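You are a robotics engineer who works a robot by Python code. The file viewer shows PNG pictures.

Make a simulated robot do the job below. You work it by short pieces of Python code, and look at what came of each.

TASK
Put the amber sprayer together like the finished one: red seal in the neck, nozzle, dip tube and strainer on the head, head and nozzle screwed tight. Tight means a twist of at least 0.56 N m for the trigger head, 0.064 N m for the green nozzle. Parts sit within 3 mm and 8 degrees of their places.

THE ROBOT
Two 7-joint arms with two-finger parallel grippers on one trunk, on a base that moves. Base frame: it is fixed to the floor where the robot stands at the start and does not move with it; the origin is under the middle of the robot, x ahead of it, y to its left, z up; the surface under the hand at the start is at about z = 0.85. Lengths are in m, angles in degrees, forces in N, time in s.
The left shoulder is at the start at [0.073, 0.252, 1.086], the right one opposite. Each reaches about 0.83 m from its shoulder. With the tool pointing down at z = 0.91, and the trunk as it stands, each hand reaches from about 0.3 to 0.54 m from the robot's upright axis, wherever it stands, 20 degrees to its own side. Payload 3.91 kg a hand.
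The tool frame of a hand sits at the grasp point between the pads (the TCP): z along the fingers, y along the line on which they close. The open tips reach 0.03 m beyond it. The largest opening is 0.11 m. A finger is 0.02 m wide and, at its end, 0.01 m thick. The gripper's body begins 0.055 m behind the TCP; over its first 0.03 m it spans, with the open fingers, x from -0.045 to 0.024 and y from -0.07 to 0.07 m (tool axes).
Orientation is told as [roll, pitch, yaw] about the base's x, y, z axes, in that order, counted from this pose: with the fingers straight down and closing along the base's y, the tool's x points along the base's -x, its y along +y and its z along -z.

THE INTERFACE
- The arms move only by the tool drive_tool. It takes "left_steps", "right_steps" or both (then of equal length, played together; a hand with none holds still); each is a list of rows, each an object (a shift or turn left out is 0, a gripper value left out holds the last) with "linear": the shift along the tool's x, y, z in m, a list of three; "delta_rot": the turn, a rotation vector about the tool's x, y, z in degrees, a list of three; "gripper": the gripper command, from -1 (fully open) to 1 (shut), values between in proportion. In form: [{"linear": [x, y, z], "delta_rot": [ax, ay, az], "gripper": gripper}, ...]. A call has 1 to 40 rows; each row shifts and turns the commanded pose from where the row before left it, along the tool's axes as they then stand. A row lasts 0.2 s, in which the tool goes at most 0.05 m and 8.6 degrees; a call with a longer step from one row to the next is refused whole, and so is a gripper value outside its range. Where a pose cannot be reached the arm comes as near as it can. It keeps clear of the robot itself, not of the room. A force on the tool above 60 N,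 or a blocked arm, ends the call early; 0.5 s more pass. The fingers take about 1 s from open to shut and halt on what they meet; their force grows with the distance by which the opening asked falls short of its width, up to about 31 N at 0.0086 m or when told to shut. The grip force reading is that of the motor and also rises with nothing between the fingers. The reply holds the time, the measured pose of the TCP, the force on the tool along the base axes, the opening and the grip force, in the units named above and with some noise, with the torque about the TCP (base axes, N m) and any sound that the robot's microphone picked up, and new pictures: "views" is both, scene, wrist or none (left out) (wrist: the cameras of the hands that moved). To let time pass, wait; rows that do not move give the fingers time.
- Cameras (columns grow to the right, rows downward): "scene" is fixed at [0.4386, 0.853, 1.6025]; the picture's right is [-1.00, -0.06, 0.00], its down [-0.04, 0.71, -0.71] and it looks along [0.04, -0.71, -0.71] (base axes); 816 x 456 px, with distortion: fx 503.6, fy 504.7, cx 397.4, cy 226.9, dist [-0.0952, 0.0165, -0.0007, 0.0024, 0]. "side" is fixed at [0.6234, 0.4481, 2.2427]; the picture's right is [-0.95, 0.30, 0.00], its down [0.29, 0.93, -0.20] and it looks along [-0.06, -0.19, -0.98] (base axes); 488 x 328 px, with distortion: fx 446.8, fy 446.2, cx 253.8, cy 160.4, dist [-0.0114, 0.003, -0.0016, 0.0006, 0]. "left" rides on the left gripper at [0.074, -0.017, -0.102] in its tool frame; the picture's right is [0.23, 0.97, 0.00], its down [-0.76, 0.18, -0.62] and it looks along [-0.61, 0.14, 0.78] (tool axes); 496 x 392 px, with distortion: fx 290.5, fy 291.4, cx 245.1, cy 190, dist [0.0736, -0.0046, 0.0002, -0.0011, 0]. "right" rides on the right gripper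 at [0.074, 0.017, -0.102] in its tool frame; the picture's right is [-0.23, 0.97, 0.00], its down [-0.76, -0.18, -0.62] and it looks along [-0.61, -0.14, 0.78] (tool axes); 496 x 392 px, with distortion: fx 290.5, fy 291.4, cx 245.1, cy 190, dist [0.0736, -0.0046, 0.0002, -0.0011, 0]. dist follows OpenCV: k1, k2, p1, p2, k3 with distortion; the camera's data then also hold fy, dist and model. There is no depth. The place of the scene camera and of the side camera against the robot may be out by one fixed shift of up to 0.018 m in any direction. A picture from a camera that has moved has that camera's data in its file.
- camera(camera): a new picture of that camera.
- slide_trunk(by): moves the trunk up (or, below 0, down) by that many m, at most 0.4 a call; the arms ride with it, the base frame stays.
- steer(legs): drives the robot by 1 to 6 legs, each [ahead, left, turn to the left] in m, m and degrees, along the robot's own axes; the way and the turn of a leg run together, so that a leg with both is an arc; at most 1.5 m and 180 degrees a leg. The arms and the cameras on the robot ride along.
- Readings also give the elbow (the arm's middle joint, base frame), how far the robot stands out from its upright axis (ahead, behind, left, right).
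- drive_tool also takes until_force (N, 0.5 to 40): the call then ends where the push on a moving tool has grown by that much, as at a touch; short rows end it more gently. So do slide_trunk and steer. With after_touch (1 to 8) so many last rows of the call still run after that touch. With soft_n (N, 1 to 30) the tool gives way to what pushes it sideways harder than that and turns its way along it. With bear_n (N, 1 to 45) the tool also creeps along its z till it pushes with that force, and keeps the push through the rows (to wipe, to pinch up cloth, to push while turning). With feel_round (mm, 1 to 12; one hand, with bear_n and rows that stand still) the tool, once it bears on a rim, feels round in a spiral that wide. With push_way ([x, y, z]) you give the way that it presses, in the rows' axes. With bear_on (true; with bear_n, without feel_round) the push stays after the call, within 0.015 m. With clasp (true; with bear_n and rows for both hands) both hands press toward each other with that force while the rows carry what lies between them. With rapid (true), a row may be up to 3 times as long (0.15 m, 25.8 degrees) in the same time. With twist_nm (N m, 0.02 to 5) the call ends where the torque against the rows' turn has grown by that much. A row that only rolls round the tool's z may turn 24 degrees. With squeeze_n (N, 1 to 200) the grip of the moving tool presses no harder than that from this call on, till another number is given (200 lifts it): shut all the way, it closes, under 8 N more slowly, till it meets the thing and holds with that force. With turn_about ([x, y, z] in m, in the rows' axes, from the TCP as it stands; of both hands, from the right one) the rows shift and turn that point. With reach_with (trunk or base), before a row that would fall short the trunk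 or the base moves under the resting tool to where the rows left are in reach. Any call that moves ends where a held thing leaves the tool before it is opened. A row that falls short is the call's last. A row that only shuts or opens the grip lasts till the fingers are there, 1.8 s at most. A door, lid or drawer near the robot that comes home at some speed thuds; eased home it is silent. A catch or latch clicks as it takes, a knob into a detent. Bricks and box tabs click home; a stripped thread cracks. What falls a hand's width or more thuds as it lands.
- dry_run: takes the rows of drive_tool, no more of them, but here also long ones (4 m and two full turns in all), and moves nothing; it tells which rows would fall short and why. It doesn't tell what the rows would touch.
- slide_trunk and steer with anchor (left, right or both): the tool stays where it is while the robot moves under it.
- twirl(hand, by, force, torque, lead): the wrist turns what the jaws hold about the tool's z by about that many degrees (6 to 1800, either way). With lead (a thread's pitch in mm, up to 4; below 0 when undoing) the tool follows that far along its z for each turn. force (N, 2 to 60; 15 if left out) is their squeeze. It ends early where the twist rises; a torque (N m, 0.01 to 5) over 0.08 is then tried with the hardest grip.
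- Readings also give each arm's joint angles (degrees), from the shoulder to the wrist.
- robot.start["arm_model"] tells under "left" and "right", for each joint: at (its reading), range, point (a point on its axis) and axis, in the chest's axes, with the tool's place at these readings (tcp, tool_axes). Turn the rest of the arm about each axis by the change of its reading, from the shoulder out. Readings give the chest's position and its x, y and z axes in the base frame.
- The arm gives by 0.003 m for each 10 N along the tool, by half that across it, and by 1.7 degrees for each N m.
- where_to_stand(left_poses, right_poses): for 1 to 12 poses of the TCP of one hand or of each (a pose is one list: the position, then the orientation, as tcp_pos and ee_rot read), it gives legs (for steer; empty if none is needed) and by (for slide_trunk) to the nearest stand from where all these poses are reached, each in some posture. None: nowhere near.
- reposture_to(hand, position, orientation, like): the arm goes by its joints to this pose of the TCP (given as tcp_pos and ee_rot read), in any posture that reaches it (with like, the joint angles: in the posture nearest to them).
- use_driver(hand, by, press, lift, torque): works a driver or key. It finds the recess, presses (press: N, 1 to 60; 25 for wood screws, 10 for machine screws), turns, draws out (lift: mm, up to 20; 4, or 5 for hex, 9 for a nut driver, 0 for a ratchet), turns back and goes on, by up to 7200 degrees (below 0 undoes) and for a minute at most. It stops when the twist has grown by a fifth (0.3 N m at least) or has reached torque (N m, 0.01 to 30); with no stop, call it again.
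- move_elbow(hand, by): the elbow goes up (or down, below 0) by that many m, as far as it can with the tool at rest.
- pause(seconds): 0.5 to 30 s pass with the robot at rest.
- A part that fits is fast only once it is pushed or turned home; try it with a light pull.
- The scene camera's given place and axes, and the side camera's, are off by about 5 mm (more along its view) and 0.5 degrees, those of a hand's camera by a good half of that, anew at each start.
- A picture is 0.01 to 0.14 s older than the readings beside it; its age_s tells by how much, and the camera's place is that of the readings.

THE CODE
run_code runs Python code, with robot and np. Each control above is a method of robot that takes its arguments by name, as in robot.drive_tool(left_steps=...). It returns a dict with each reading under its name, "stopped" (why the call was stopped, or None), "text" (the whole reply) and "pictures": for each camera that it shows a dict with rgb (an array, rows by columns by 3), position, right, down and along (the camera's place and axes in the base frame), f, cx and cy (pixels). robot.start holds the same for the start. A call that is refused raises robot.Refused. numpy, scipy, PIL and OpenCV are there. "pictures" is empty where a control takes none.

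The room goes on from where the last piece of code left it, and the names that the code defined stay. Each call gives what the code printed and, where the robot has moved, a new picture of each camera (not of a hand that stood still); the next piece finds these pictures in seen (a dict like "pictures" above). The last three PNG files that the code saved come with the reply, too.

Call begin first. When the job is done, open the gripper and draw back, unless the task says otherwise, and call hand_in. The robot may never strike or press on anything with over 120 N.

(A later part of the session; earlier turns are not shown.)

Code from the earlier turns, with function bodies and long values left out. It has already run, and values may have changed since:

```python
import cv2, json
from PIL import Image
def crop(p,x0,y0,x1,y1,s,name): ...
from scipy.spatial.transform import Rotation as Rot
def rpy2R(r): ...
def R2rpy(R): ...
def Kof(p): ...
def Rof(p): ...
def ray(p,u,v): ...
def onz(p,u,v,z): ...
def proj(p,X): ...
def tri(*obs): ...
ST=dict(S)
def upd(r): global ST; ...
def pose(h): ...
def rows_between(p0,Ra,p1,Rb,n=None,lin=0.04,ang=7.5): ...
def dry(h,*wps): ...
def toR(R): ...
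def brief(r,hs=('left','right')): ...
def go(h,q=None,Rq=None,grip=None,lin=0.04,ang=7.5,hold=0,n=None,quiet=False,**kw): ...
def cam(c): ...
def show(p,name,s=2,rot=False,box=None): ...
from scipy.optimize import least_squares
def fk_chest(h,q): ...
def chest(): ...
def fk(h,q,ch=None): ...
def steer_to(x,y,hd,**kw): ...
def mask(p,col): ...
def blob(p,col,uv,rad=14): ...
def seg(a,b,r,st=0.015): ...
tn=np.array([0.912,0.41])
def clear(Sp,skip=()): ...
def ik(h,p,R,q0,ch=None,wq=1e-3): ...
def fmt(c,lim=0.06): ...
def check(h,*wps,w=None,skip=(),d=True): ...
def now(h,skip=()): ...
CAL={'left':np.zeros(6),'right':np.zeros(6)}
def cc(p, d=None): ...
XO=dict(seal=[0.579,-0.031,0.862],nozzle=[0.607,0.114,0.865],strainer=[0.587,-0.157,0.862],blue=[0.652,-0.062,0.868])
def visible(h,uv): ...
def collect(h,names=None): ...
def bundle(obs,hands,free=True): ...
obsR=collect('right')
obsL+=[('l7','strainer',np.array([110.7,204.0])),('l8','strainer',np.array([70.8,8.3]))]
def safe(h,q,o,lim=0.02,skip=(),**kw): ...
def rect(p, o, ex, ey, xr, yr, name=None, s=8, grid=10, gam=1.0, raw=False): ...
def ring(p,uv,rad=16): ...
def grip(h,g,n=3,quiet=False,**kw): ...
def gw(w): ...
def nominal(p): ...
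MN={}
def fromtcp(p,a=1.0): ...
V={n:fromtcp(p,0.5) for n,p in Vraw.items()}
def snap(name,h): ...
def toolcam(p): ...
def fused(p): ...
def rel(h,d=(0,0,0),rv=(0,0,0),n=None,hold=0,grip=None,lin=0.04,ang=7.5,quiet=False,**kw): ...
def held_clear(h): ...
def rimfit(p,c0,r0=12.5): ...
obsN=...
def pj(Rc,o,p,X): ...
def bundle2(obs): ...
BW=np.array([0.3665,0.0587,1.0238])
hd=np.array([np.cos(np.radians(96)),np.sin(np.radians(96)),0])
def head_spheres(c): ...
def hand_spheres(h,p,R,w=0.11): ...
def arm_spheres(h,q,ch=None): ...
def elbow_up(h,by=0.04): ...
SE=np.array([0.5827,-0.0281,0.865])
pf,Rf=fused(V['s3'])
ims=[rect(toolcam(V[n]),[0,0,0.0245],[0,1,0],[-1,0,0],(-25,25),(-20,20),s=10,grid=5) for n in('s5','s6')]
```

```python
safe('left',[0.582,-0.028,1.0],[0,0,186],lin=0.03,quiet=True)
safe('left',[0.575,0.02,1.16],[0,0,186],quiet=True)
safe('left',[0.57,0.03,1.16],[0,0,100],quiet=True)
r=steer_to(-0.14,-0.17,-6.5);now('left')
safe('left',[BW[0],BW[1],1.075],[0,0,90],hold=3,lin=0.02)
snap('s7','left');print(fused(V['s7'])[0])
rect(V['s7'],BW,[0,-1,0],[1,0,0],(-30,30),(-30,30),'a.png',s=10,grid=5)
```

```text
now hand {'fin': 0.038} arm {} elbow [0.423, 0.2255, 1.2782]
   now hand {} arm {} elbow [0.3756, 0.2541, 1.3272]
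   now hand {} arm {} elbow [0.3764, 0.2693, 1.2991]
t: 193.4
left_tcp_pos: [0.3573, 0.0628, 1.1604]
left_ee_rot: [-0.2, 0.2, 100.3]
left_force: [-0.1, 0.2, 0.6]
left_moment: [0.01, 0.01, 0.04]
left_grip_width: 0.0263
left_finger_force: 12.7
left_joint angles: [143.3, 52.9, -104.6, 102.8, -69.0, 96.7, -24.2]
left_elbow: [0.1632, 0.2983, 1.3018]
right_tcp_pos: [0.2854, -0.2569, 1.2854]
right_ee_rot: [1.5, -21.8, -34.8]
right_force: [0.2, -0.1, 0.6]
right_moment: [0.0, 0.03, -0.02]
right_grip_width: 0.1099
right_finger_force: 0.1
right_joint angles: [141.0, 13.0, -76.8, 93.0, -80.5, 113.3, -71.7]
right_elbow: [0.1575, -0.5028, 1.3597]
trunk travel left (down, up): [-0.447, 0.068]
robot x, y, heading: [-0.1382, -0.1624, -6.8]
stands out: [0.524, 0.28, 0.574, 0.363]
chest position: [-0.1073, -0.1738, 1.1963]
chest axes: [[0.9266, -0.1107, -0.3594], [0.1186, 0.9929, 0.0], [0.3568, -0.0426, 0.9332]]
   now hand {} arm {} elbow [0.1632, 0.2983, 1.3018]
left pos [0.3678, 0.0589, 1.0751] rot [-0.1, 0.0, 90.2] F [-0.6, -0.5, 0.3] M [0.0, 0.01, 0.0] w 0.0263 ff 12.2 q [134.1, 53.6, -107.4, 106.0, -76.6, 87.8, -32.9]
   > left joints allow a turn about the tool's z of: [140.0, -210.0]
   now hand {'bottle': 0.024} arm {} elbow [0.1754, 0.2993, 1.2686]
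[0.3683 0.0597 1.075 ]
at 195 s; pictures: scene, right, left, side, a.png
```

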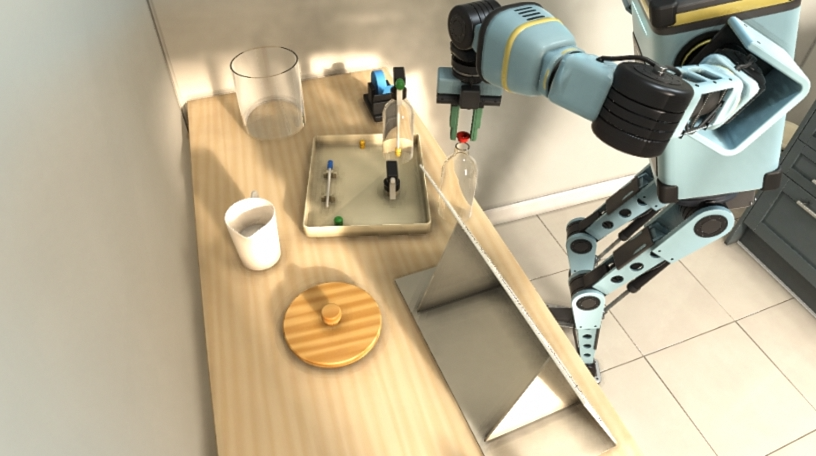

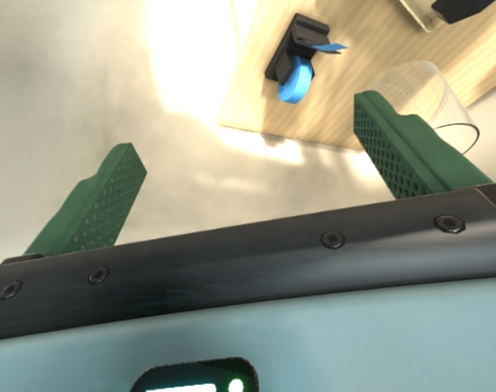

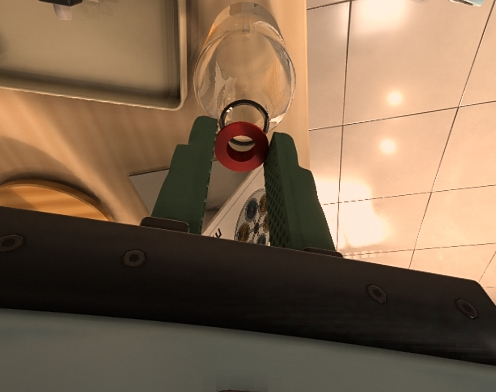

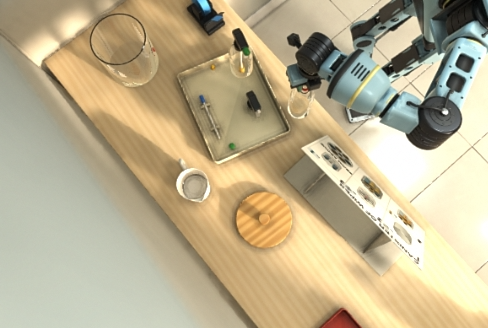

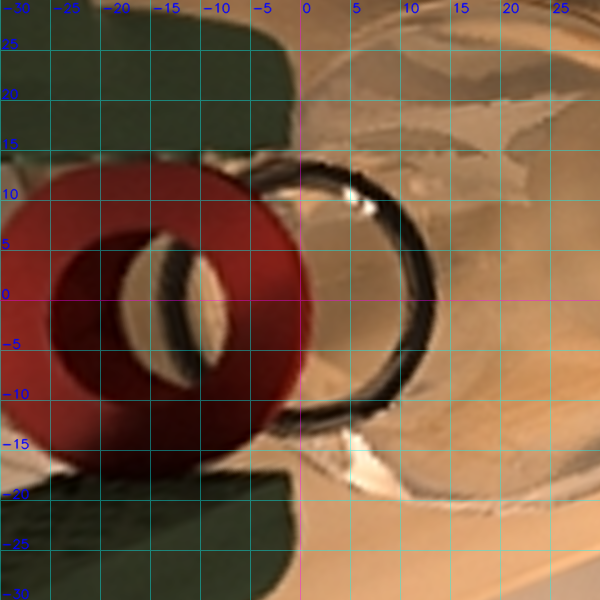

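```python
rel('left',[-0.001,-0.0004,-0.013],n=2,hold=2)
snap('s8','left');print(fused(V['s8'])[0])
r=rel('left',[0,0,-0.011],lin=0.001,until_force=3)
snap('s9','left');print(fused(V['s9'])[0])
Image.fromarray(np.hstack([rect(V[n],BW,[0,-1,0],[1,0,0],(-25,25),(-25,25),s=10,grid=5) for n in('s8','s9')])).save('a.png')
crop(cam('scene'),430,110,500,180,10,'b.png')
```

```text
left pos [0.3684, 0.0589, 1.0623] rot [-0.1, 0.0, 90.3] F [-0.3, 0.7, -1.0] M [0.01, 0.03, -0.04] w 0.0263 ff 12.0 q [132.7, 53.9, -107.8, 106.7, -77.9, 86.4, -32.4]
   > left joints allow a turn about the tool's z of: [140.0, -210.0]
[0.3676 0.0595 1.062 ]
left pos [0.3675, 0.0586, 1.0551] rot [-0.1, 0.0, 90.3] F [0.5, 0.8, -0.1] M [0.02, 0.02, -0.04] w 0.0263 ff 11.9 q [132.0, 54.0, -107.9, 107.0, -78.5, 85.9, -32.3]
STOPPED stopped in row 10 (left hand): the force on the tool changed by as much as was asked; the commanded pose now lies on the row's line, as far along as the tool got
   > left joints allow a turn about the tool's z of: [140.0, -210.0]
   > stopped in row 10 (left hand): the force on the tool changed by as much as was asked; the commanded pose now lies on the row's line, as far along as the tool got
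[0.3676 0.0594 1.0549]
at 198 s; pictures: scene, left, side, a.png, b.png
```

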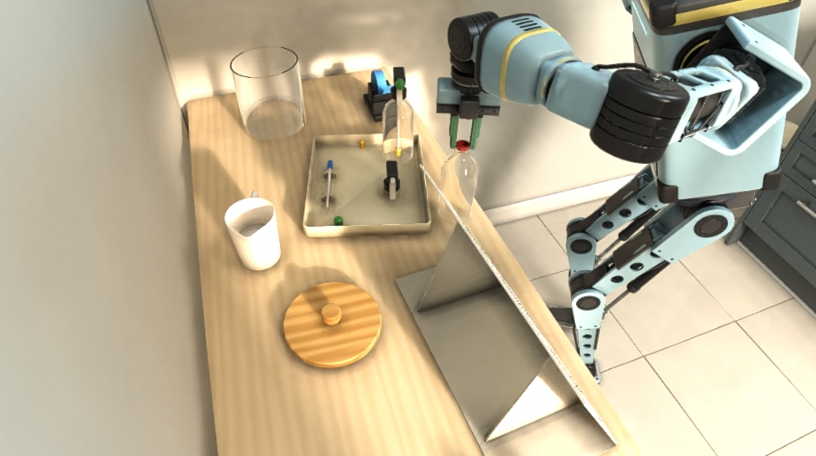

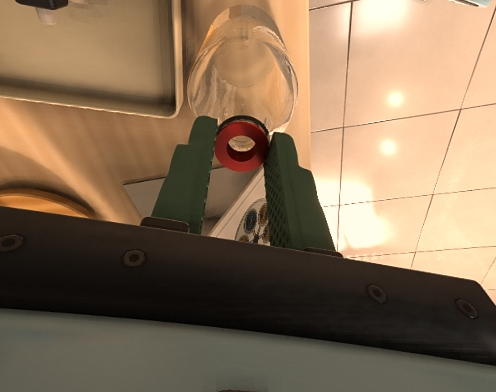

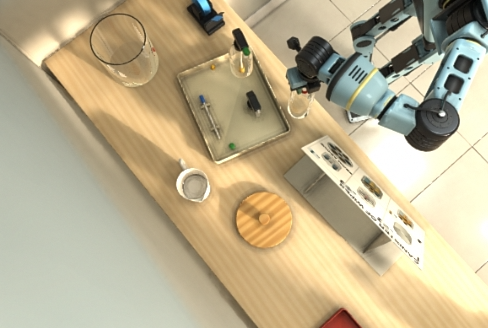

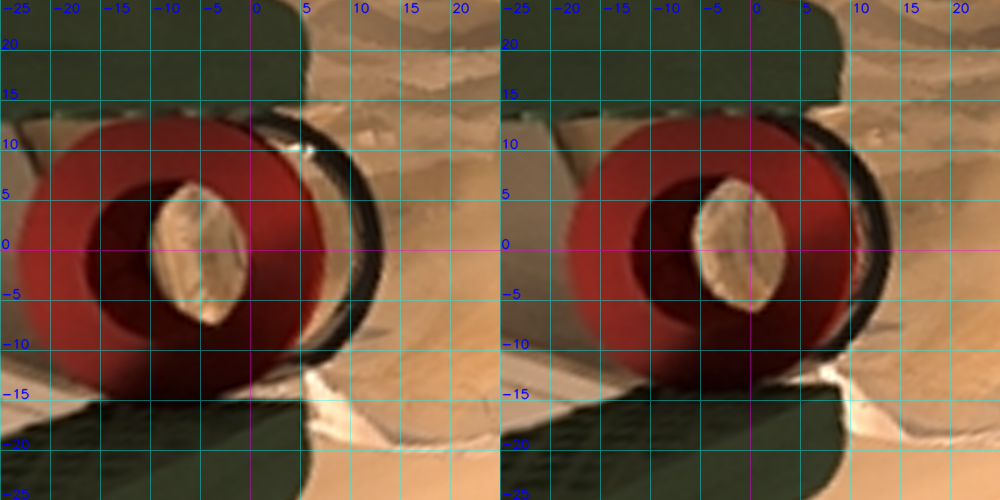

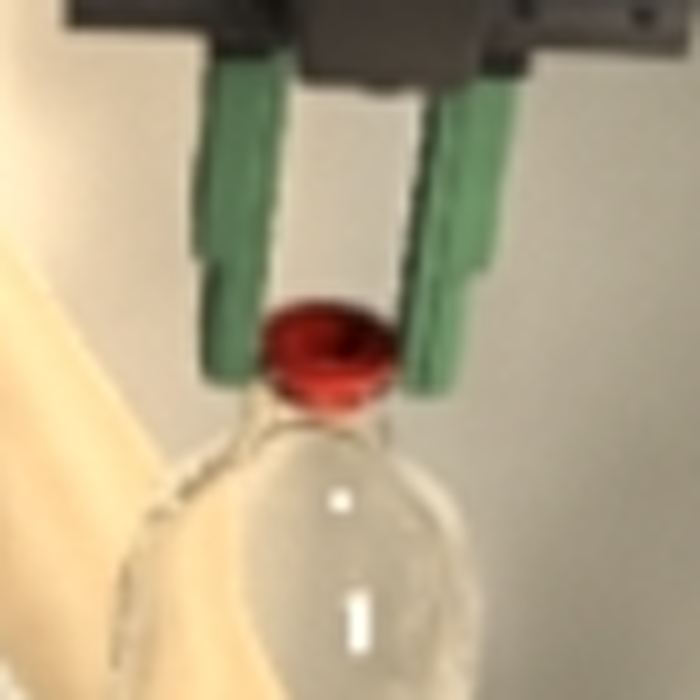

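```python
grip('left',gw(0.036),3)
snap('s10','left')
rel('left',[0,0,0.02],n=2,hold=2)
snap('s11','left')
Image.fromarray(np.hstack([rect(V[n],BW,[0,-1,0],[1,0,0],(-25,25),(-25,25),s=10,grid=5) for n in('s10','s11')])).save('a.png')
crop(cam('scene'),430,110,500,180,10,'b.png')
```

```text
left pos [0.3675, 0.0586, 1.0552] rot [-0.1, 0.0, 90.3] F [0.0, 0.7, 0.2] M [0.0, 0.02, 0.02] w 0.0362 ff 0.1 q [132.0, 54.0, -107.9, 107.0, -78.5, 85.9, -32.3]
   > left joints allow a turn about the tool's z of: [140.0, -210.0]
left pos [0.3671, 0.0581, 1.0728] rot [-0.1, 0.0, 90.2] F [-0.3, -0.2, 0.4] M [-0.01, -0.03, 0.0] w 0.0362 ff 0.1 q [133.4, 53.8, -106.6, 106.2, -77.0, 88.1, -32.7]
   > left joints allow a turn about the tool's z of: [140.0, -210.0]
at 201 s; pictures: scene, left, side, a.png, b.png
```

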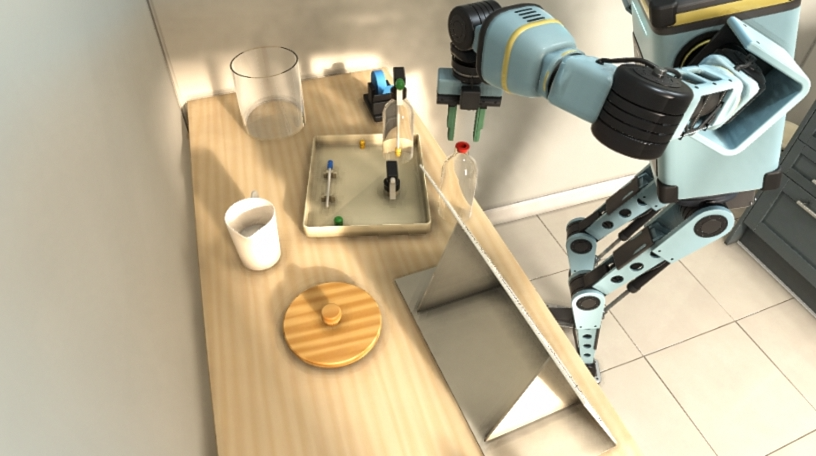

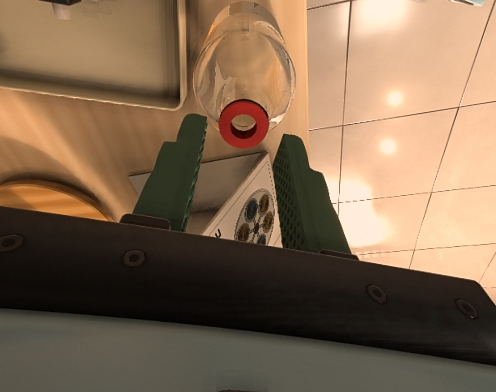

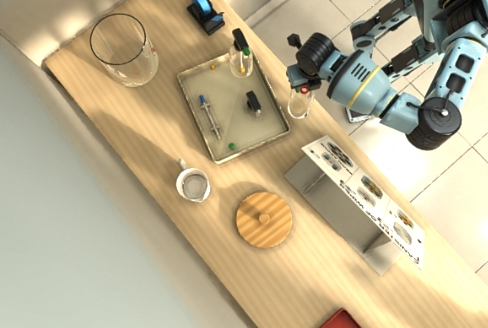

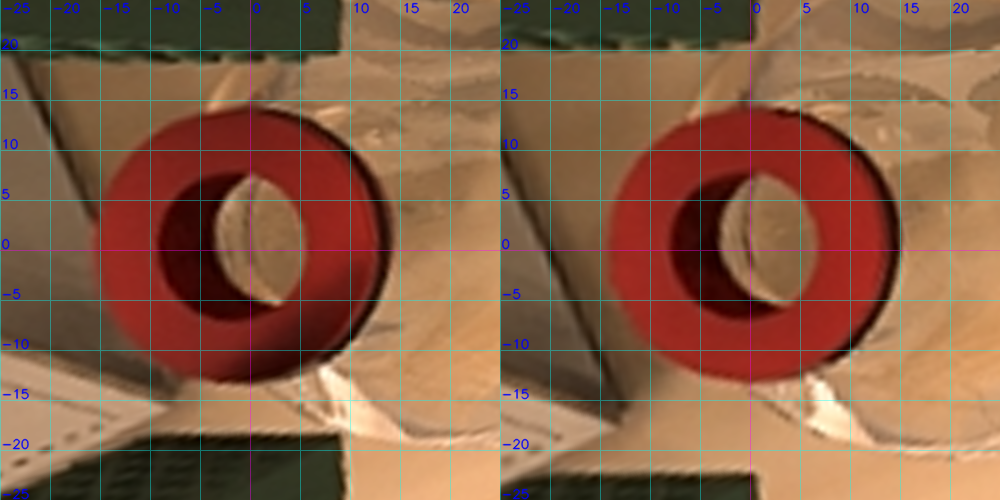

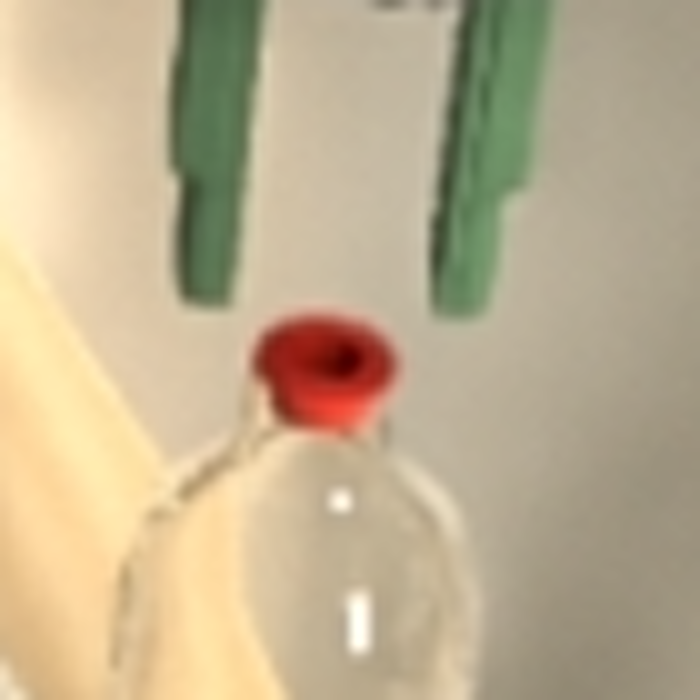

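```python
grip('left',gw(0.010),2,True)
r=rel('left',[0,0,-0.020],lin=0.002,until_force=3)
z1=ST['left_tcp_pos'][2]
r=rel('left',[0,0,-0.002],n=4,hold=3);print(r['left_mean force'])
r=rel('left',[0,0,0.03],n=3,hold=2,grip=gw(0.04))
snap('s12','left')
rect(V['s12'],BW+[0,0,0.003],[0,-1,0],[1,0,0],(-25,25),(-25,25),'a.png',s=10,grid=5)
```

```text
left pos [0.3673, 0.059, 1.0573] rot [-0.1, 0.0, 90.2] F [-0.2, 0.3, 0.0] M [0.0, 0.03, -0.01] w 0.0103 ff 0.1 q [131.6, 54.1, -107.1, 106.8, -78.6, 86.5, -32.4]
STOPPED stopped in row 11 (left hand): the force on the tool changed by as much as was asked; the commanded pose now lies on the row's line, as far along as the tool got
   > left joints allow a turn about the tool's z of: [140.0, -210.0]
   > stopped in row 11 (left hand): the force on the tool changed by as much as was asked; the commanded pose now lies on the row's line, as far along as the tool got
left pos [0.3673, 0.0589, 1.0573] rot [-0.1, 0.0, 90.2] F [0.4, 0.9, 4.9] M [0.01, 0.04, 0.01] w 0.0103 ff 0.0 q [131.5, 54.1, -107.1, 106.7, -78.6, 86.4, -32.4]
   > left joints allow a turn about the tool's z of: [140.0, -210.0]
[0.07, 0.45, 4.66]
left pos [0.3671, 0.0579, 1.0845] rot [-0.2, 0.0, 90.2] F [0.7, -0.1, -0.1] M [-0.02, 0.03, 0.0] w 0.0404 ff 0.0 q [133.7, 53.9, -105.1, 105.9, -76.4, 89.7, -32.8]
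   > left joints allow a turn about the tool's z of: [140.0, -210.0]
at 208 s; pictures: scene, left, side, a.png
```

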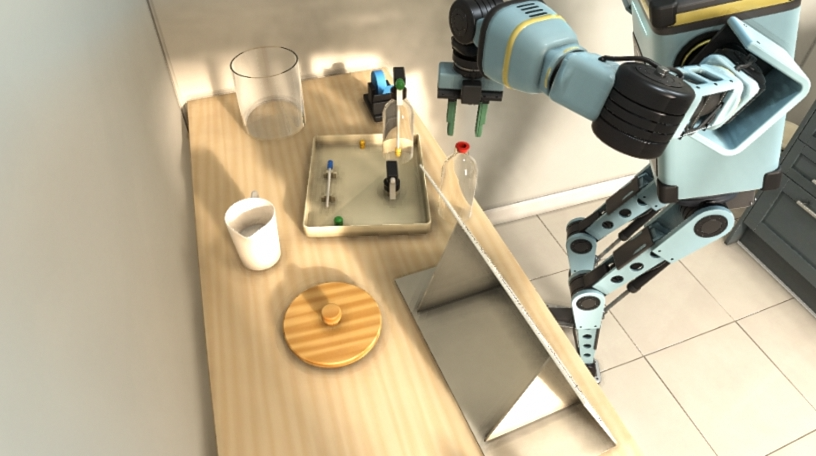

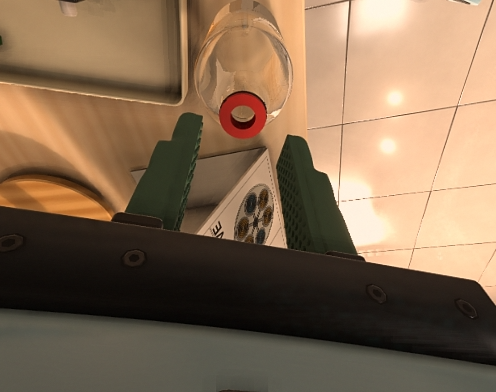

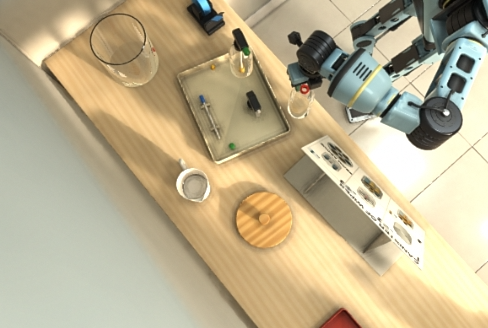

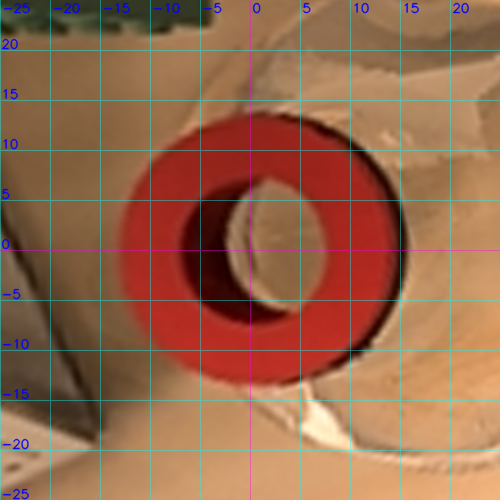

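```python
safe('left',[0.36,0.07,1.16],[0,0,60],quiet=True)
safe('left',[0.36,0.15,1.27],[0,-10,20])
def chest_at(x,y,hdg):
    x0,y0,h0=ST['robot x, y, heading'];c,C=chest();Rz=Rot.from_euler('z',hdg-h0,degrees=True).as_matrix()
    return Rz@(c-[x0,y0,0])+[x,y,0],Rz@C
for st in [(0,0.05,0),(0,0.1,0),(-0.03,0.15,0),(-0.02,0.12,15),(-0.05,0.18,15),(-0.05,0.18,-10)]:
    ch=chest_at(*st);q=np.array([135,20,-110,90,-70,80,-30.])
    q,e,ea=ik('right',np.array([0.505,0.0105,0.938]),rpy2R([0,0,-84]),q,ch)
    print(st,round(0.286-np.dot(st[:2],tn),3),q.round(0),round(e,3),fk('right',q,ch)[2][3].round(2),fmt(clear(arm_spheres('right',q,ch)),0.1))
print(fmt(clear(hand_spheres('right',np.array([0.505,0.0105,0.938]),rpy2R([0,0,-84]),0.05))))
```

```text
now hand {} arm {} elbow [0.1658, 0.2978, 1.2911]
left pos [0.3583, 0.1494, 1.2688] rot [0.4, -10.1, 19.6] F [0.0, 0.2, 0.1] M [-0.01, 0.04, 0.06] w 0.0404 ff 0.1 q [147.9, 58.8, -93.1, 95.8, -76.7, 112.2, -115.7]
   > left joints allow a turn about the tool's z of: [50.0, -290.0]
   now hand {} arm {} elbow [0.1286, 0.325, 1.3094]
(0, 0.05, 0) 0.265 [ 121.   12. -115.   86.  -78.   68.  -26.] 0.0 [ 0.38 -0.25  1.24] {'fin': 0.012}
(0, 0.1, 0) 0.245 [ 121.   19. -116.   91.  -80.   68.  -28.] 0.0 [ 0.37 -0.24  1.24] {'fin': 0.014}
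(-0.03, 0.15, 0) 0.252 [ 121.   25. -116.   87.  -79.   69.  -37.] 0.0 [ 0.33 -0.22  1.23] {'fin': 0.017}
(-0.02, 0.12, 15) 0.255 [ 124.   44. -118.  106.  -86.   69.  -23.] 0.0 [ 0.39 -0.26  1.23] {'fin': 0.01}
(-0.05, 0.18, 15) 0.258 [ 122.   52. -116.  102.  -86.   72.  -33.] 0.0 [ 0.34 -0.24  1.22] {'fin': 0.013}
(-0.05, 0.18, -10) 0.258 [ 117.   11. -114.   69.  -75.   72.  -52.] 0.0 [ 0.27 -0.17  1.22] {'fin': 0.026}
{'head': 0.01, 'fin': 0.033, 'bottle': 0.047, 'table': 0.058}
at 212 s; pictures: scene, left, side
```

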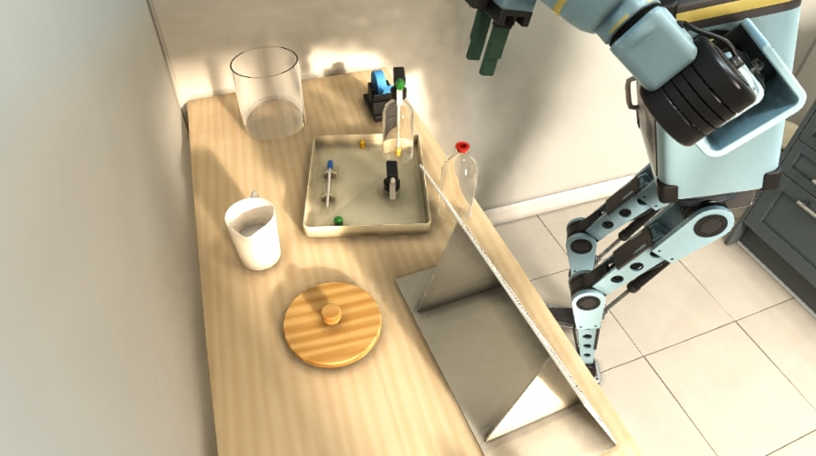

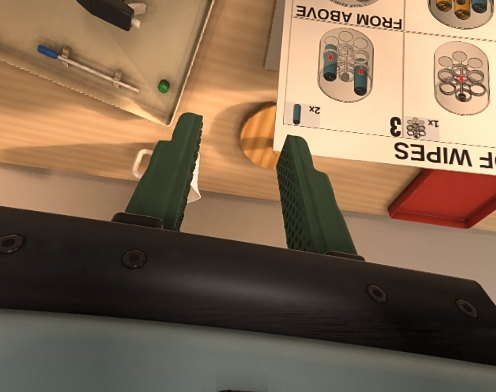

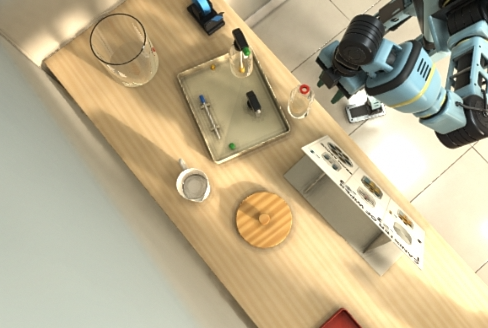

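```python
for st in [(-0.05,0.18,-10),(-0.08,0.25,-10),(-0.06,0.25,0),(-0.1,0.3,0),(-0.1,0.32,10),(-0.12,0.38,10),(-0.08,0.28,-10)]:
    ch=chest_at(*st)
    for q3 in(-110,-140):
        q=np.array([130,20,q3,70,-70,70,-40.])
        q,e,ea=ik('right',np.array([0.505,0.0105,0.938]),rpy2R([0,0,-84]),q,ch)
        print(st,round(0.286-np.dot(st[:2],tn),3),q.round(0),round(e,3),fk('right',q,ch)[2][3].round(2),fmt(clear(arm_spheres('right',q,ch)),0.1))
    pl_=fk('left',ST['left_joint angles'],ch);print('     left',pl_[0],fmt(clear(arm_spheres('left',ST['left_joint angles'],ch)),0.12),fmt(clear(hand_spheres('left',*pl_[:2])),0.1))
```

```text
(-0.05, 0.18, -10) 0.258 [ 118.   10. -115.   69.  -74.   71.  -52.] 0.0 [ 0.27 -0.17  1.22] {'fin': 0.027}
(-0.05, 0.18, -10) 0.258 [ 122.    8. -122.   69.  -67.   67.  -54.] 0.0 [ 0.27 -0.16  1.24] {'fin': 0.032}
     left [0.4645 0.465  1.2681] {'card': 0.095} {}
(-0.08, 0.25, -10) 0.256 [ 116.   14. -114.   60.  -73.   73.  -64.] 0.0 [ 0.24 -0.12  1.21] {'fin': 0.034, 'bottle': 0.094}
(-0.08, 0.25, -10) 0.256 [ 121.   11. -126.   60.  -63.   68.  -66.] 0.0 [ 0.24 -0.11  1.23] {'fin': 0.036, 'bottle': 0.098}
     left [0.4345 0.535  1.2681] {'card': 0.108} {}
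(-0.06, 0.25, 0) 0.238 [ 121.   34. -118.   83.  -78.   70.  -51.] 0.0 [ 0.28 -0.17  1.23] {'fin': 0.028}
(-0.06, 0.25, 0) 0.238 [ 130.   29. -134.   83.  -66.   60.  -55.] 0.0 [ 0.28 -0.15  1.27] {'fin': 0.036}
     left [0.3972 0.62   1.2681] {} {}
(-0.1, 0.3, 0) 0.254 [ 119.   34. -117.   69.  -75.   72.  -64.] 0.0 [ 0.24 -0.12  1.22] {'fin': 0.035, 'bottle': 0.096}
(-0.1, 0.3, 0) 0.254 [ 126.   29. -133.   69.  -62.   64.  -67.] 0.0 [ 0.25 -0.1   1.25] {'fin': 0.038}
     left [0.3572 0.67   1.2681] {} {}
(-0.1, 0.32, 10) 0.246 [ 122.   54. -118.   83.  -81.   72.  -60.] 0.0 [ 0.25 -0.14  1.22] {'fin': 0.034}
(-0.1, 0.32, 10) 0.246 [ 134.   48. -139.   83.  -69.   62.  -63.] 0.0 [ 0.26 -0.12  1.26] {'fin': 0.038}
     left [0.286  0.7638 1.2681] {} {}
(-0.12, 0.38, 10) 0.24 [ 122.   55. -120.   73.  -77.   72.  -72.] 0.0 [ 0.22 -0.08  1.22] {'fin': 0.038, 'bottle': 0.089}
(-0.12, 0.38, 10) 0.24 [ 131.   51. -138.   73.  -66.   65.  -74.] 0.0 [ 0.23 -0.07  1.25] {'fin': 0.039, 'bottle': 0.096}
     left [0.266  0.8238 1.2681] {} {}
(-0.08, 0.28, -10) 0.244 [ 116.   17. -114.   60.  -74.   73.  -67.] 0.0 [ 0.23 -0.11  1.21] {'fin': 0.035, 'bottle': 0.091}
(-0.08, 0.28, -10) 0.244 [ 121.   14. -126.   60.  -62.   67.  -69.] 0.0 [ 0.24 -0.1   1.23] {'fin': 0.038, 'bottle': 0.096}
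     left [0.4345 0.565  1.2681] {'card': 0.112} {}
at 212 s; pictures: none, as the robot has not moved
```

```python
r=steer_to(-0.08,0.25,-10);now('left');now('right')
W=[([0.47,0.06,1.17],[0,0,-60]),([0.505,0.02,1.08],[0,0,-84]),([0.505,0.0105,0.99],[0,0,-84]),([0.505,0.0105,0.938],[0,0,-84])]
check('right',*W,w=0.05)
```

```text
t: 216.4
left_tcp_pos: [0.4361, 0.5335, 1.2685]
left_ee_rot: [0.2, -10.1, 16.3]
left_force: [1.2, 0.1, -0.2]
left_moment: [-0.01, -0.01, 0.02]
left_grip_width: 0.0404
left_finger_force: 0.2
left_joint angles: [147.9, 58.7, -93.1, 95.7, -76.7, 112.2, -115.7]
left_elbow: [0.2144, 0.7193, 1.3105]
right_tcp_pos: [0.3386, 0.1312, 1.2847]
right_ee_rot: [1.5, -21.8, -38.1]
right_force: [-0.5, 0.0, -0.3]
right_moment: [0.0, -0.01, -0.01]
right_grip_width: 0.1099
right_finger_force: 0.0
right_joint angles: [140.4, 13.2, -77.0, 93.3, -80.7, 113.0, -71.6]
right_elbow: [0.1937, -0.1092, 1.361]
trunk travel left (down, up): [-0.449, 0.065]
robot x, y, heading: [-0.0795, 0.2395, -10.0]
stands out: [0.493, 0.28, 0.59, 0.363]
chest position: [-0.0502, 0.2367, 1.1976]
chest axes: [[0.9209, -0.1635, -0.3537], [0.1747, 0.9846, -0.0003], [0.3483, -0.0615, 0.9353]]
   now hand {} arm {} elbow [0.2144, 0.7193, 1.3105]
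   now hand {} arm {} elbow [0.1937, -0.1092, 1.361]
  to [0.47 0.06 1.17] hand {} arm {} q [125.  13. -83.  63. -82. 105. -78.] err 0.0 0.0 elbow [ 0.23 -0.12  1.27]
  to [0.505 0.02  1.08 ] hand {} arm {} q [117.  15. -87.  59. -87.  97. -62.] err 0.0 0.0 elbow [ 0.24 -0.13  1.23]
  to [0.505  0.0105 0.99  ] hand {'fin': 0.027, 'head': 0.029} arm {'fin': 0.056} q [110.  17. -90.  61. -91.  89. -62.] err 0.0 0.0 elbow [ 0.23 -0.14  1.18]
  to [0.505  0.0105 0.938 ] hand {'head': 0.01, 'fin': 0.026, 'bottle': 0.047, 'table': 0.058} arm {'fin': 0.025} q [105.  16. -91.  60. -93.  85. -62.] err 0.0 0.0 elbow [ 0.23 -0.13  1.16]
  dry: every row is in reach
at 216 s; pictures: scene, right, left, side
```

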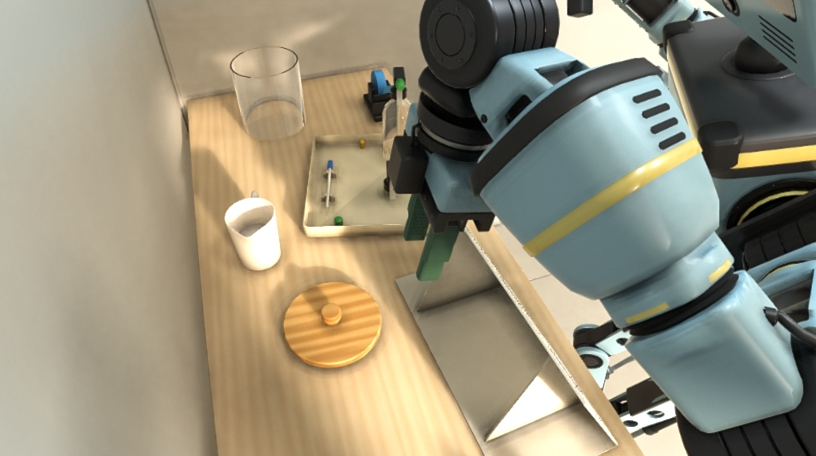

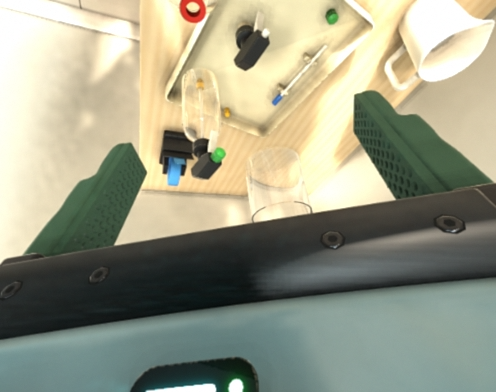

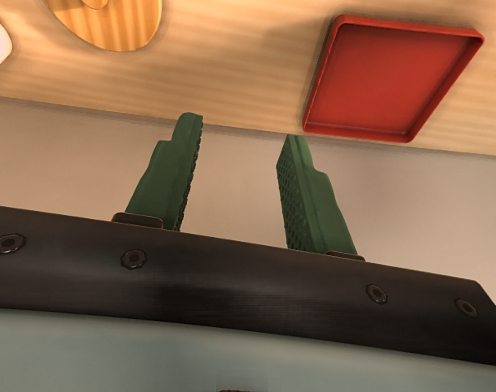

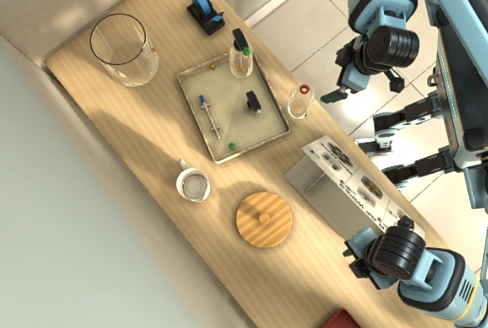

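```python
W=[([0.39,0.07,1.17],[0,0,-40]),([0.37,0.06,1.10],[0,0,-10]),([0.365,0.06,1.085],[0,0,50]),([0.365,0.06,1.09],[0,0,-50]),([0.365,0.06,1.085],[0,0,-110]),([0.365,0.06,1.11],[0,0,-170]),([0.365,0.06,1.09],[0,0,-130]),([0.365,0.09,1.085],[0,-20,-80]),([0.34,0.06,1.085],[10,-20,-20])]
check('right',*W)
```

```text
to [0.39 0.07 1.17] hand {} arm {} q [124.  22. -79.  88. -78. 106. -81.] err 0.0 0.0 elbow [ 0.21 -0.17  1.27]
  to [0.37 0.06 1.1 ] hand {} arm {} q [ 117.   27.  -81.   99.  -83.  101. -108.] err 0.0 0.0 elbow [ 0.2  -0.19  1.23]
  to [0.365 0.06  1.085] hand {'bottle': 0.056} arm {} q [ 111.   27.  -76.  101.  -87.  104. -166.] err 0.0 0.0 elbow [ 0.21 -0.19  1.2 ]
  to [0.365 0.06  1.09 ] hand {'bottle': 0.056} arm {} q [113.  28. -78. 100. -85. 103. -66.] err 0.0 0.0 elbow [ 0.21 -0.19  1.21]
  to [0.365 0.06  1.085] hand {'bottle': 0.056} arm {} q [114.  28. -80. 101. -85. 101.  -7.] err 0.0 0.0 elbow [ 0.2  -0.2   1.21]
  to [0.365 0.06  1.11 ] hand {'bottle': 0.059} arm {} q [118.  28. -80.  99. -82. 102.  53.] err 0.0 0.0 elbow [ 0.2  -0.19  1.23]
  to [0.365 0.06  1.09 ] hand {'bottle': 0.059} arm {} q [115.  28. -80. 100. -84. 101.  13.] err 0.0 0.0 elbow [ 0.2  -0.2   1.22]
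  to [0.365 0.09  1.085] hand {'card': 0.049, 'bottle': 0.058} arm {} q [120.  15. -89.  98. -90. 110. -29.] err 0.0 0.0 elbow [ 0.23 -0.13  1.24]
  to [0.34  0.06  1.085] hand {'bottle': 0.055} arm {} q [ 117.   37.  -84.  123. -101.   88.  -86.] err 0.0 0.0 elbow [ 0.17 -0.24  1.23]
  dry: every row is in reach
at 216 s; pictures: scene, side
```

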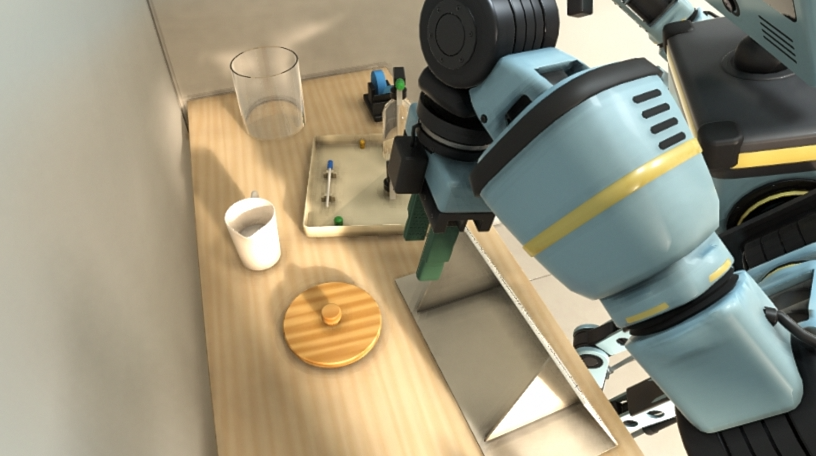

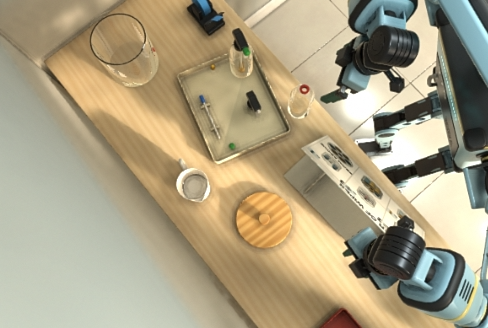

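```python
for i,(q,o) in enumerate(W):
    safe('right',q,o,hold=3,quiet=True);snap('m%d'%i,'right')
def circfit(p,c0,r0,ex=(1,0,0),ey=(0,1,0),wds=(3,1.5,1.0),half=20,chan=None):
    s=10;c=np.zeros(2);im=cv2.GaussianBlur(rect(p,c0,ex,ey,(-half,half),(-half,half),s=s,grid=0).astype(np.float32),(0,0),1.5);rr=r0
    for wd in wds:
        P_=[]
        for a in np.radians(np.arange(0,360,5)):
            rs=np.arange(rr-wd,rr+wd,0.1);x=c[0]+rs*np.cos(a);y=c[1]+rs*np.sin(a)
            v=cv2.remap(im,((x+half)*s).astype(np.float32)[None],((half-y)*s).astype(np.float32)[None],cv2.INTER_LINEAR)[0]
            g=np.linalg.norm(np.gradient(v,axis=0),axis=1);i=g.argmax()
            if g[i]<1.0 or i in(0,len(g)-1): continue
            P_.append(c+rs[i]*np.array([np.cos(a),np.sin(a)]))
        P_=np.array(P_)
        f=least_squares(lambda x:np.linalg.norm(P_-x[:2],axis=1)-x[2],[*c,rr],loss='cauchy',f_scale=0.2);c=f.x[:2];rr=f.x[2]
    return np.array(c0)+(c[0]*np.array(ex)+c[1]*np.array(ey))/1000,rr,np.median(np.abs(f.fun)),len(P_)
ST0=BW+[0,0,0.003];obsM=[]
for n in ['m%d'%i for i in range(9)]+['s10','s11','s12']:
    X,rr,e,k=circfit(V[n],ST0,7.3);print(n,(X-ST0)*1000,round(rr,2),round(e,2),k,proj(cc(V[n]),X));obsM.append((n,'neckseal',proj(cc(V[n]),X)))
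ims=[rect(V['m%d'%i],ST0,[1,0,0],[0,1,0],(-17,17),(-17,17),s=8,grid=5) for i in range(9)]
Image.fromarray(np.vstack([np.hstack(ims[i:i+3]) for i in(0,3,6)])).save('a.png')
```

```text
now hand {} arm {} elbow [0.198, -0.1675, 1.3074]
   now hand {} arm {} elbow [0.1964, -0.1906, 1.2588]
   now hand {'bottle': 0.055} arm {} elbow [0.1974, -0.1953, 1.2428]
   now hand {'bottle': 0.06} arm {} elbow [0.1911, -0.1939, 1.2658]
   now hand {'bottle': 0.058} arm {} elbow [0.1897, -0.1956, 1.279]
   now hand {} arm {} elbow [0.1773, -0.1859, 1.3105]
   now hand {'bottle': 0.06} arm {} elbow [0.187, -0.1924, 1.2878]
   now hand {'card': 0.053} arm {} elbow [0.221, -0.1241, 1.3006]
   now hand {'bottle': 0.057} arm {} elbow [0.1538, -0.2362, 1.278]
m0 [0.2132 1.794  0.    ] 6.3 0.28 69 [211.7727  53.6901]
m1 [-0.2819  0.4935  0.    ] 7.28 0.01 66 [233.2502 101.072 ]
m2 [-0.8605 -0.8767  0.    ] 7.32 0.08 68 [236.832  115.1886]
m3 [-0.2271  1.2694  0.    ] 7.29 0.09 67 [242.8679 112.452 ]
m4 [2.1682 1.1855 0.    ] 7.24 0.08 68 [241.8816 113.893 ]
m5 [ 2.1494 -0.2889  0.    ] 7.27 0.09 67 [243.4623  94.1265]
m6 [1.9482 0.7762 0.    ] 7.28 0.09 67 [244.0887 107.1334]
m7 [-0.0828  1.5048  0.    ] 7.24 0.11 71 [237.5979 121.0055]
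m8 [-0.6503  1.0317  0.    ] 7.27 0.11 72 [241.694  117.8754]
s10 [0.6954 0.1485 0.    ] 7.24 0.01 70 [241.1172 144.3991]
s11 [ 0.7774 -0.825   0.    ] 7.23 0.01 70 [243.0138 126.5109]
s12 [-0.0833 -0.3285  0.    ] 7.29 0.02 69 [242.3933 117.3863]
at 237 s; pictures: scene, right, side, a.png
```

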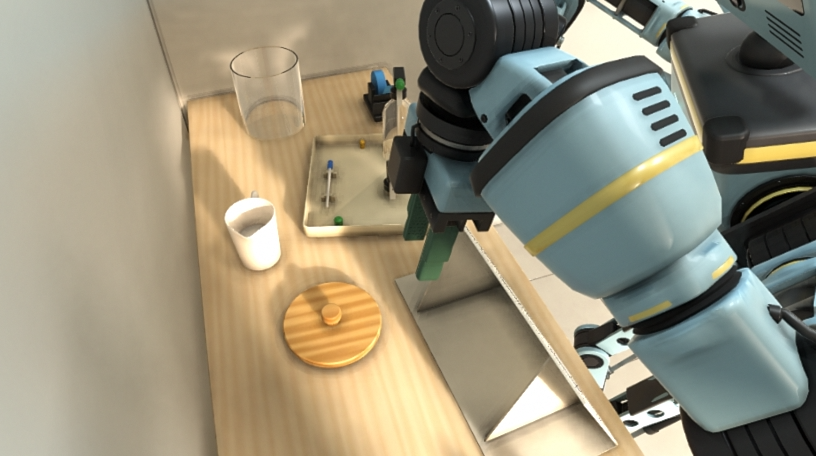

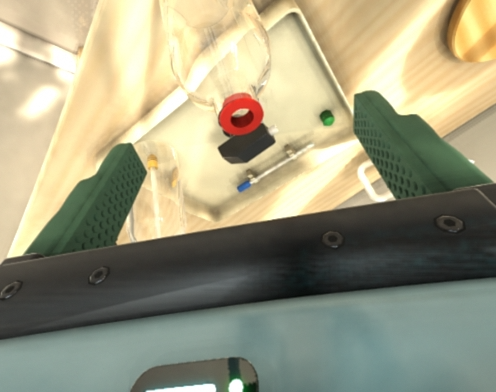

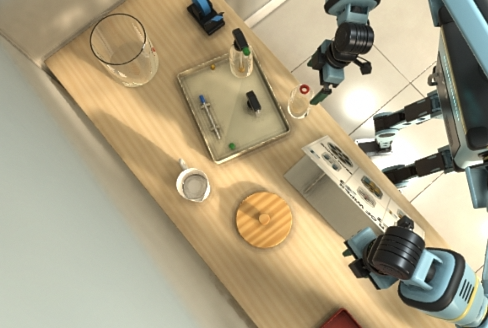

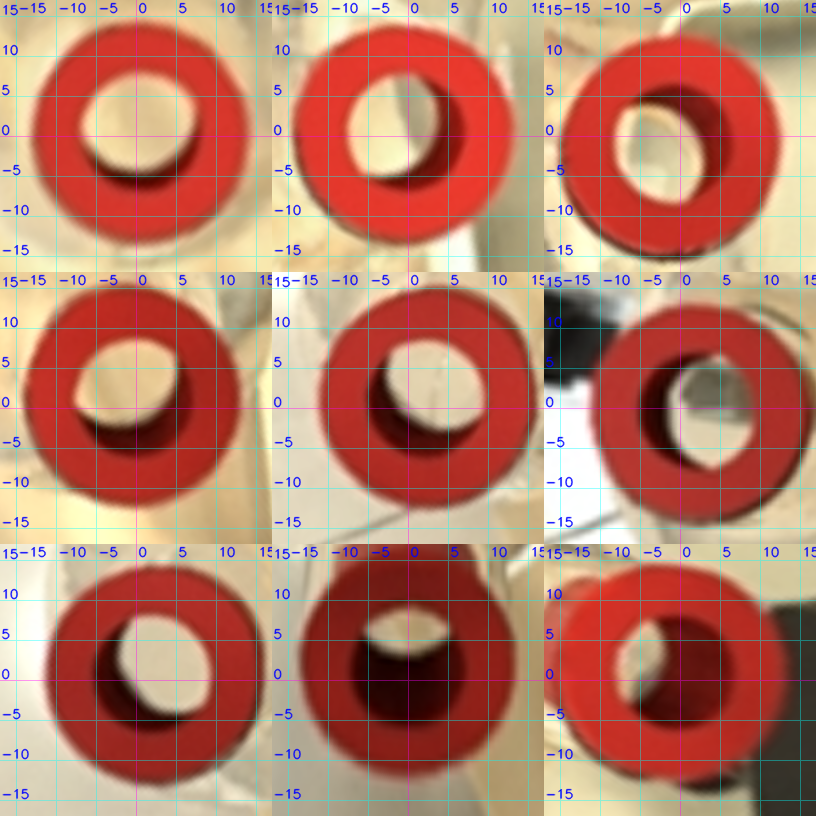

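```python
XO['neckseal']=ST0.copy()
TIPS={'left':[(231.1,121.7),(260.1,128.1)],'right':[(222.3,123.3),(249.9,116.9)]}
def tipmid(h,d):
    p=dict(V[h+'_12']);p['position']=MN[h][0];p['right'],p['down'],p['along']=MN[h][1];q=cc(p,d)
    a,b=[onz(q,*uv,0.0297) for uv in TIPS[h]];return (a+b)/2,b-a
for h in TIPS: print(tipmid(h,CAL[h]))
def bundle2(obs):
    hands=['left','right'];ks=sorted(set(o[1] for o in obs));ns=sorted(set(o[0] for o in obs));n0=12+3*len(ks)
    base={}
    for n in ns:
        U,_,Vt=np.linalg.svd(Rof(V[n]).T);base[n]=(U@Vt,V[n]['position'])
    sig=np.array([0.2 if o[1].startswith('neck') else 0.6 for o in obs])
    def f(x):
        x=x*1e-3;cams={}
        for i,n in enumerate(ns):
            d=x[6*hands.index(V[n]['hand']):][:6]+x[n0+6*i:n0+6*i+6];Rc,o=base[n]
            cams[n]=(Rc@cv2.Rodrigues(d[3:])[0],o+Rc@d[:3])
        r=np.array([pj(*cams[n],V[n],x[12+3*ks.index(k):][:3])-b for n,k,b in obs])/sig[:,None]
        a,b=tipmid('left',x[:6])[0],tipmid('right',x[6:12])[0]
        P=lambda k:x[12+3*ks.index(k):][:3]
        ex=[a[1]/0.0002,b[1]/0.0002,(a[0]-b[0])/0.0003,*((P('neckseal')-P('neck')-[0,0,0.0026])/0.0005),(P('neck0')[2]-P('neck')[2])/0.0002,(P('neck1')[2]-P('neck')[2])/0.0002]
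        return np.r_[r.ravel(),ex,x[:12]/np.tile([.004]*3+[.006]*3,2),x[n0:]/np.tile([.00045]*3+[.0012]*3,len(ns))]
    x0=np.r_[CAL['left'],CAL['right'],np.concatenate([XO[k] for k in ks]),np.zeros(6*len(ns))]*1e3
    s=least_squares(f,x0,loss='soft_l1',f_scale=2,max_nfev=15);x=s.x*1e-3
    sd_=np.sqrt(np.diag(np.linalg.inv(s.jac.T@s.jac)))
    print('cost',s.cost,len(obs)*2,'sd',sd_[:12].round(2))
    return dict(left=x[:6],right=x[6:12]),{k:x[12+3*i:15+3*i] for i,k in enumerate(ks)}
c,X=bundle2(obsR+obsL+obsN+obsM[1:]);print(c,X)
for h in TIPS: print(tipmid(h,c[h]))
```

```text
(array([0.0105, 0.0004, 0.0297]), array([-0.    ,  0.0143,  0.    ]))
(array([ 0.0102, -0.0001,  0.0297]), array([0.0003, 0.0138, 0.    ]))
cost 51.69222972345079 192 sd [0.27 0.51 0.72 1.38 1.28 1.24 0.35 0.62 0.84 1.71 1.62 1.84]
{'left': array([ 0.001 , -0.0014,  0.0046, -0.0079,  0.0001,  0.0001]), 'right': array([ 0.0017,  0.0024,  0.0017, -0.0019,  0.0052, -0.0035])} {'blue': array([ 0.6535, -0.0574,  0.8718]), 'neck': array([0.3666, 0.0587, 1.0236]), 'neck0': array([0.5696, 0.5484, 1.0236]), 'neck1': array([0.6516, 0.5577, 1.0236]), 'neckseal': array([0.3671, 0.0588, 1.0256]), 'nozzle': array([0.6087, 0.1168, 0.8671]), 'seal': array([ 0.5817, -0.028 ,  0.8619]), 'strainer': array([ 0.5913, -0.1549,  0.8621])}
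(array([0.0105, 0.0002, 0.0297]), array([-0.0001,  0.0143,  0.    ]))
(array([ 0.0097, -0.0002,  0.0297]), array([0.0003, 0.0139, 0.    ]))
at 237 s; pictures: none, as the robot has not moved
```

```python
CAL.update(c);XO.update(X);BW=np.array([0.3669,0.0588,1.0236])
safe('right',[0.40,0.07,1.14],[0,0,-50],quiet=True,grip=gw(0.06))
safe('right',[0.505,0.035,1.09],[0,0,-84],hold=2);snap('h0','right')
elbow_up('right',0.04)
safe('right',[0.505,0.02,0.995],[0,0,-84],hold=3,lin=0.025);snap('h1','right')
HT=np.array([0.5053,0.0105,0.9385]);hl=np.array([hd[1],-hd[0],0])
Image.fromarray(np.hstack([rect(V[n],HT,hl,hd,(-25,25),(-35,60),s=9,gam=0.6,grid=5) for n in('h0','h1')])).save('a.png')
```

```text
now hand {} arm {} elbow [0.2025, -0.1665, 1.2937]
right pos [0.504, 0.0361, 1.0903] rot [0.1, -0.2, -84.0] F [-0.5, -0.4, 0.8] M [0.01, -0.04, 0.02] w 0.0597 ff 0.1 q [124.9, 12.6, -100.1, 58.1, -74.9, 91.4, -61.6]
   > right joints allow a turn about the tool's z of: [240.0, -110.0]
   now hand {} arm {} elbow [0.2339, -0.1113, 1.2663]
   elbow [0.226, -0.101, 1.3] [132.9, 10.1, -116.6, 58.1, -60.0, 83.6, -64.9] None
right pos [0.5084, 0.0191, 0.9953] rot [0.1, -0.2, -84.0] F [0.3, -0.6, 0.3] M [0.0, -0.02, 0.01] w 0.0597 ff 0.1 q [125.3, 11.8, -120.4, 60.5, -63.7, 74.3, -64.8]
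   > right joints allow a turn about the tool's z of: [240.0, -110.0]
   now hand {'head': 0.034, 'fin': 0.036} arm {} elbow [0.2363, -0.1115, 1.2566]
at 243 s; pictures: scene, right, side, a.png
```

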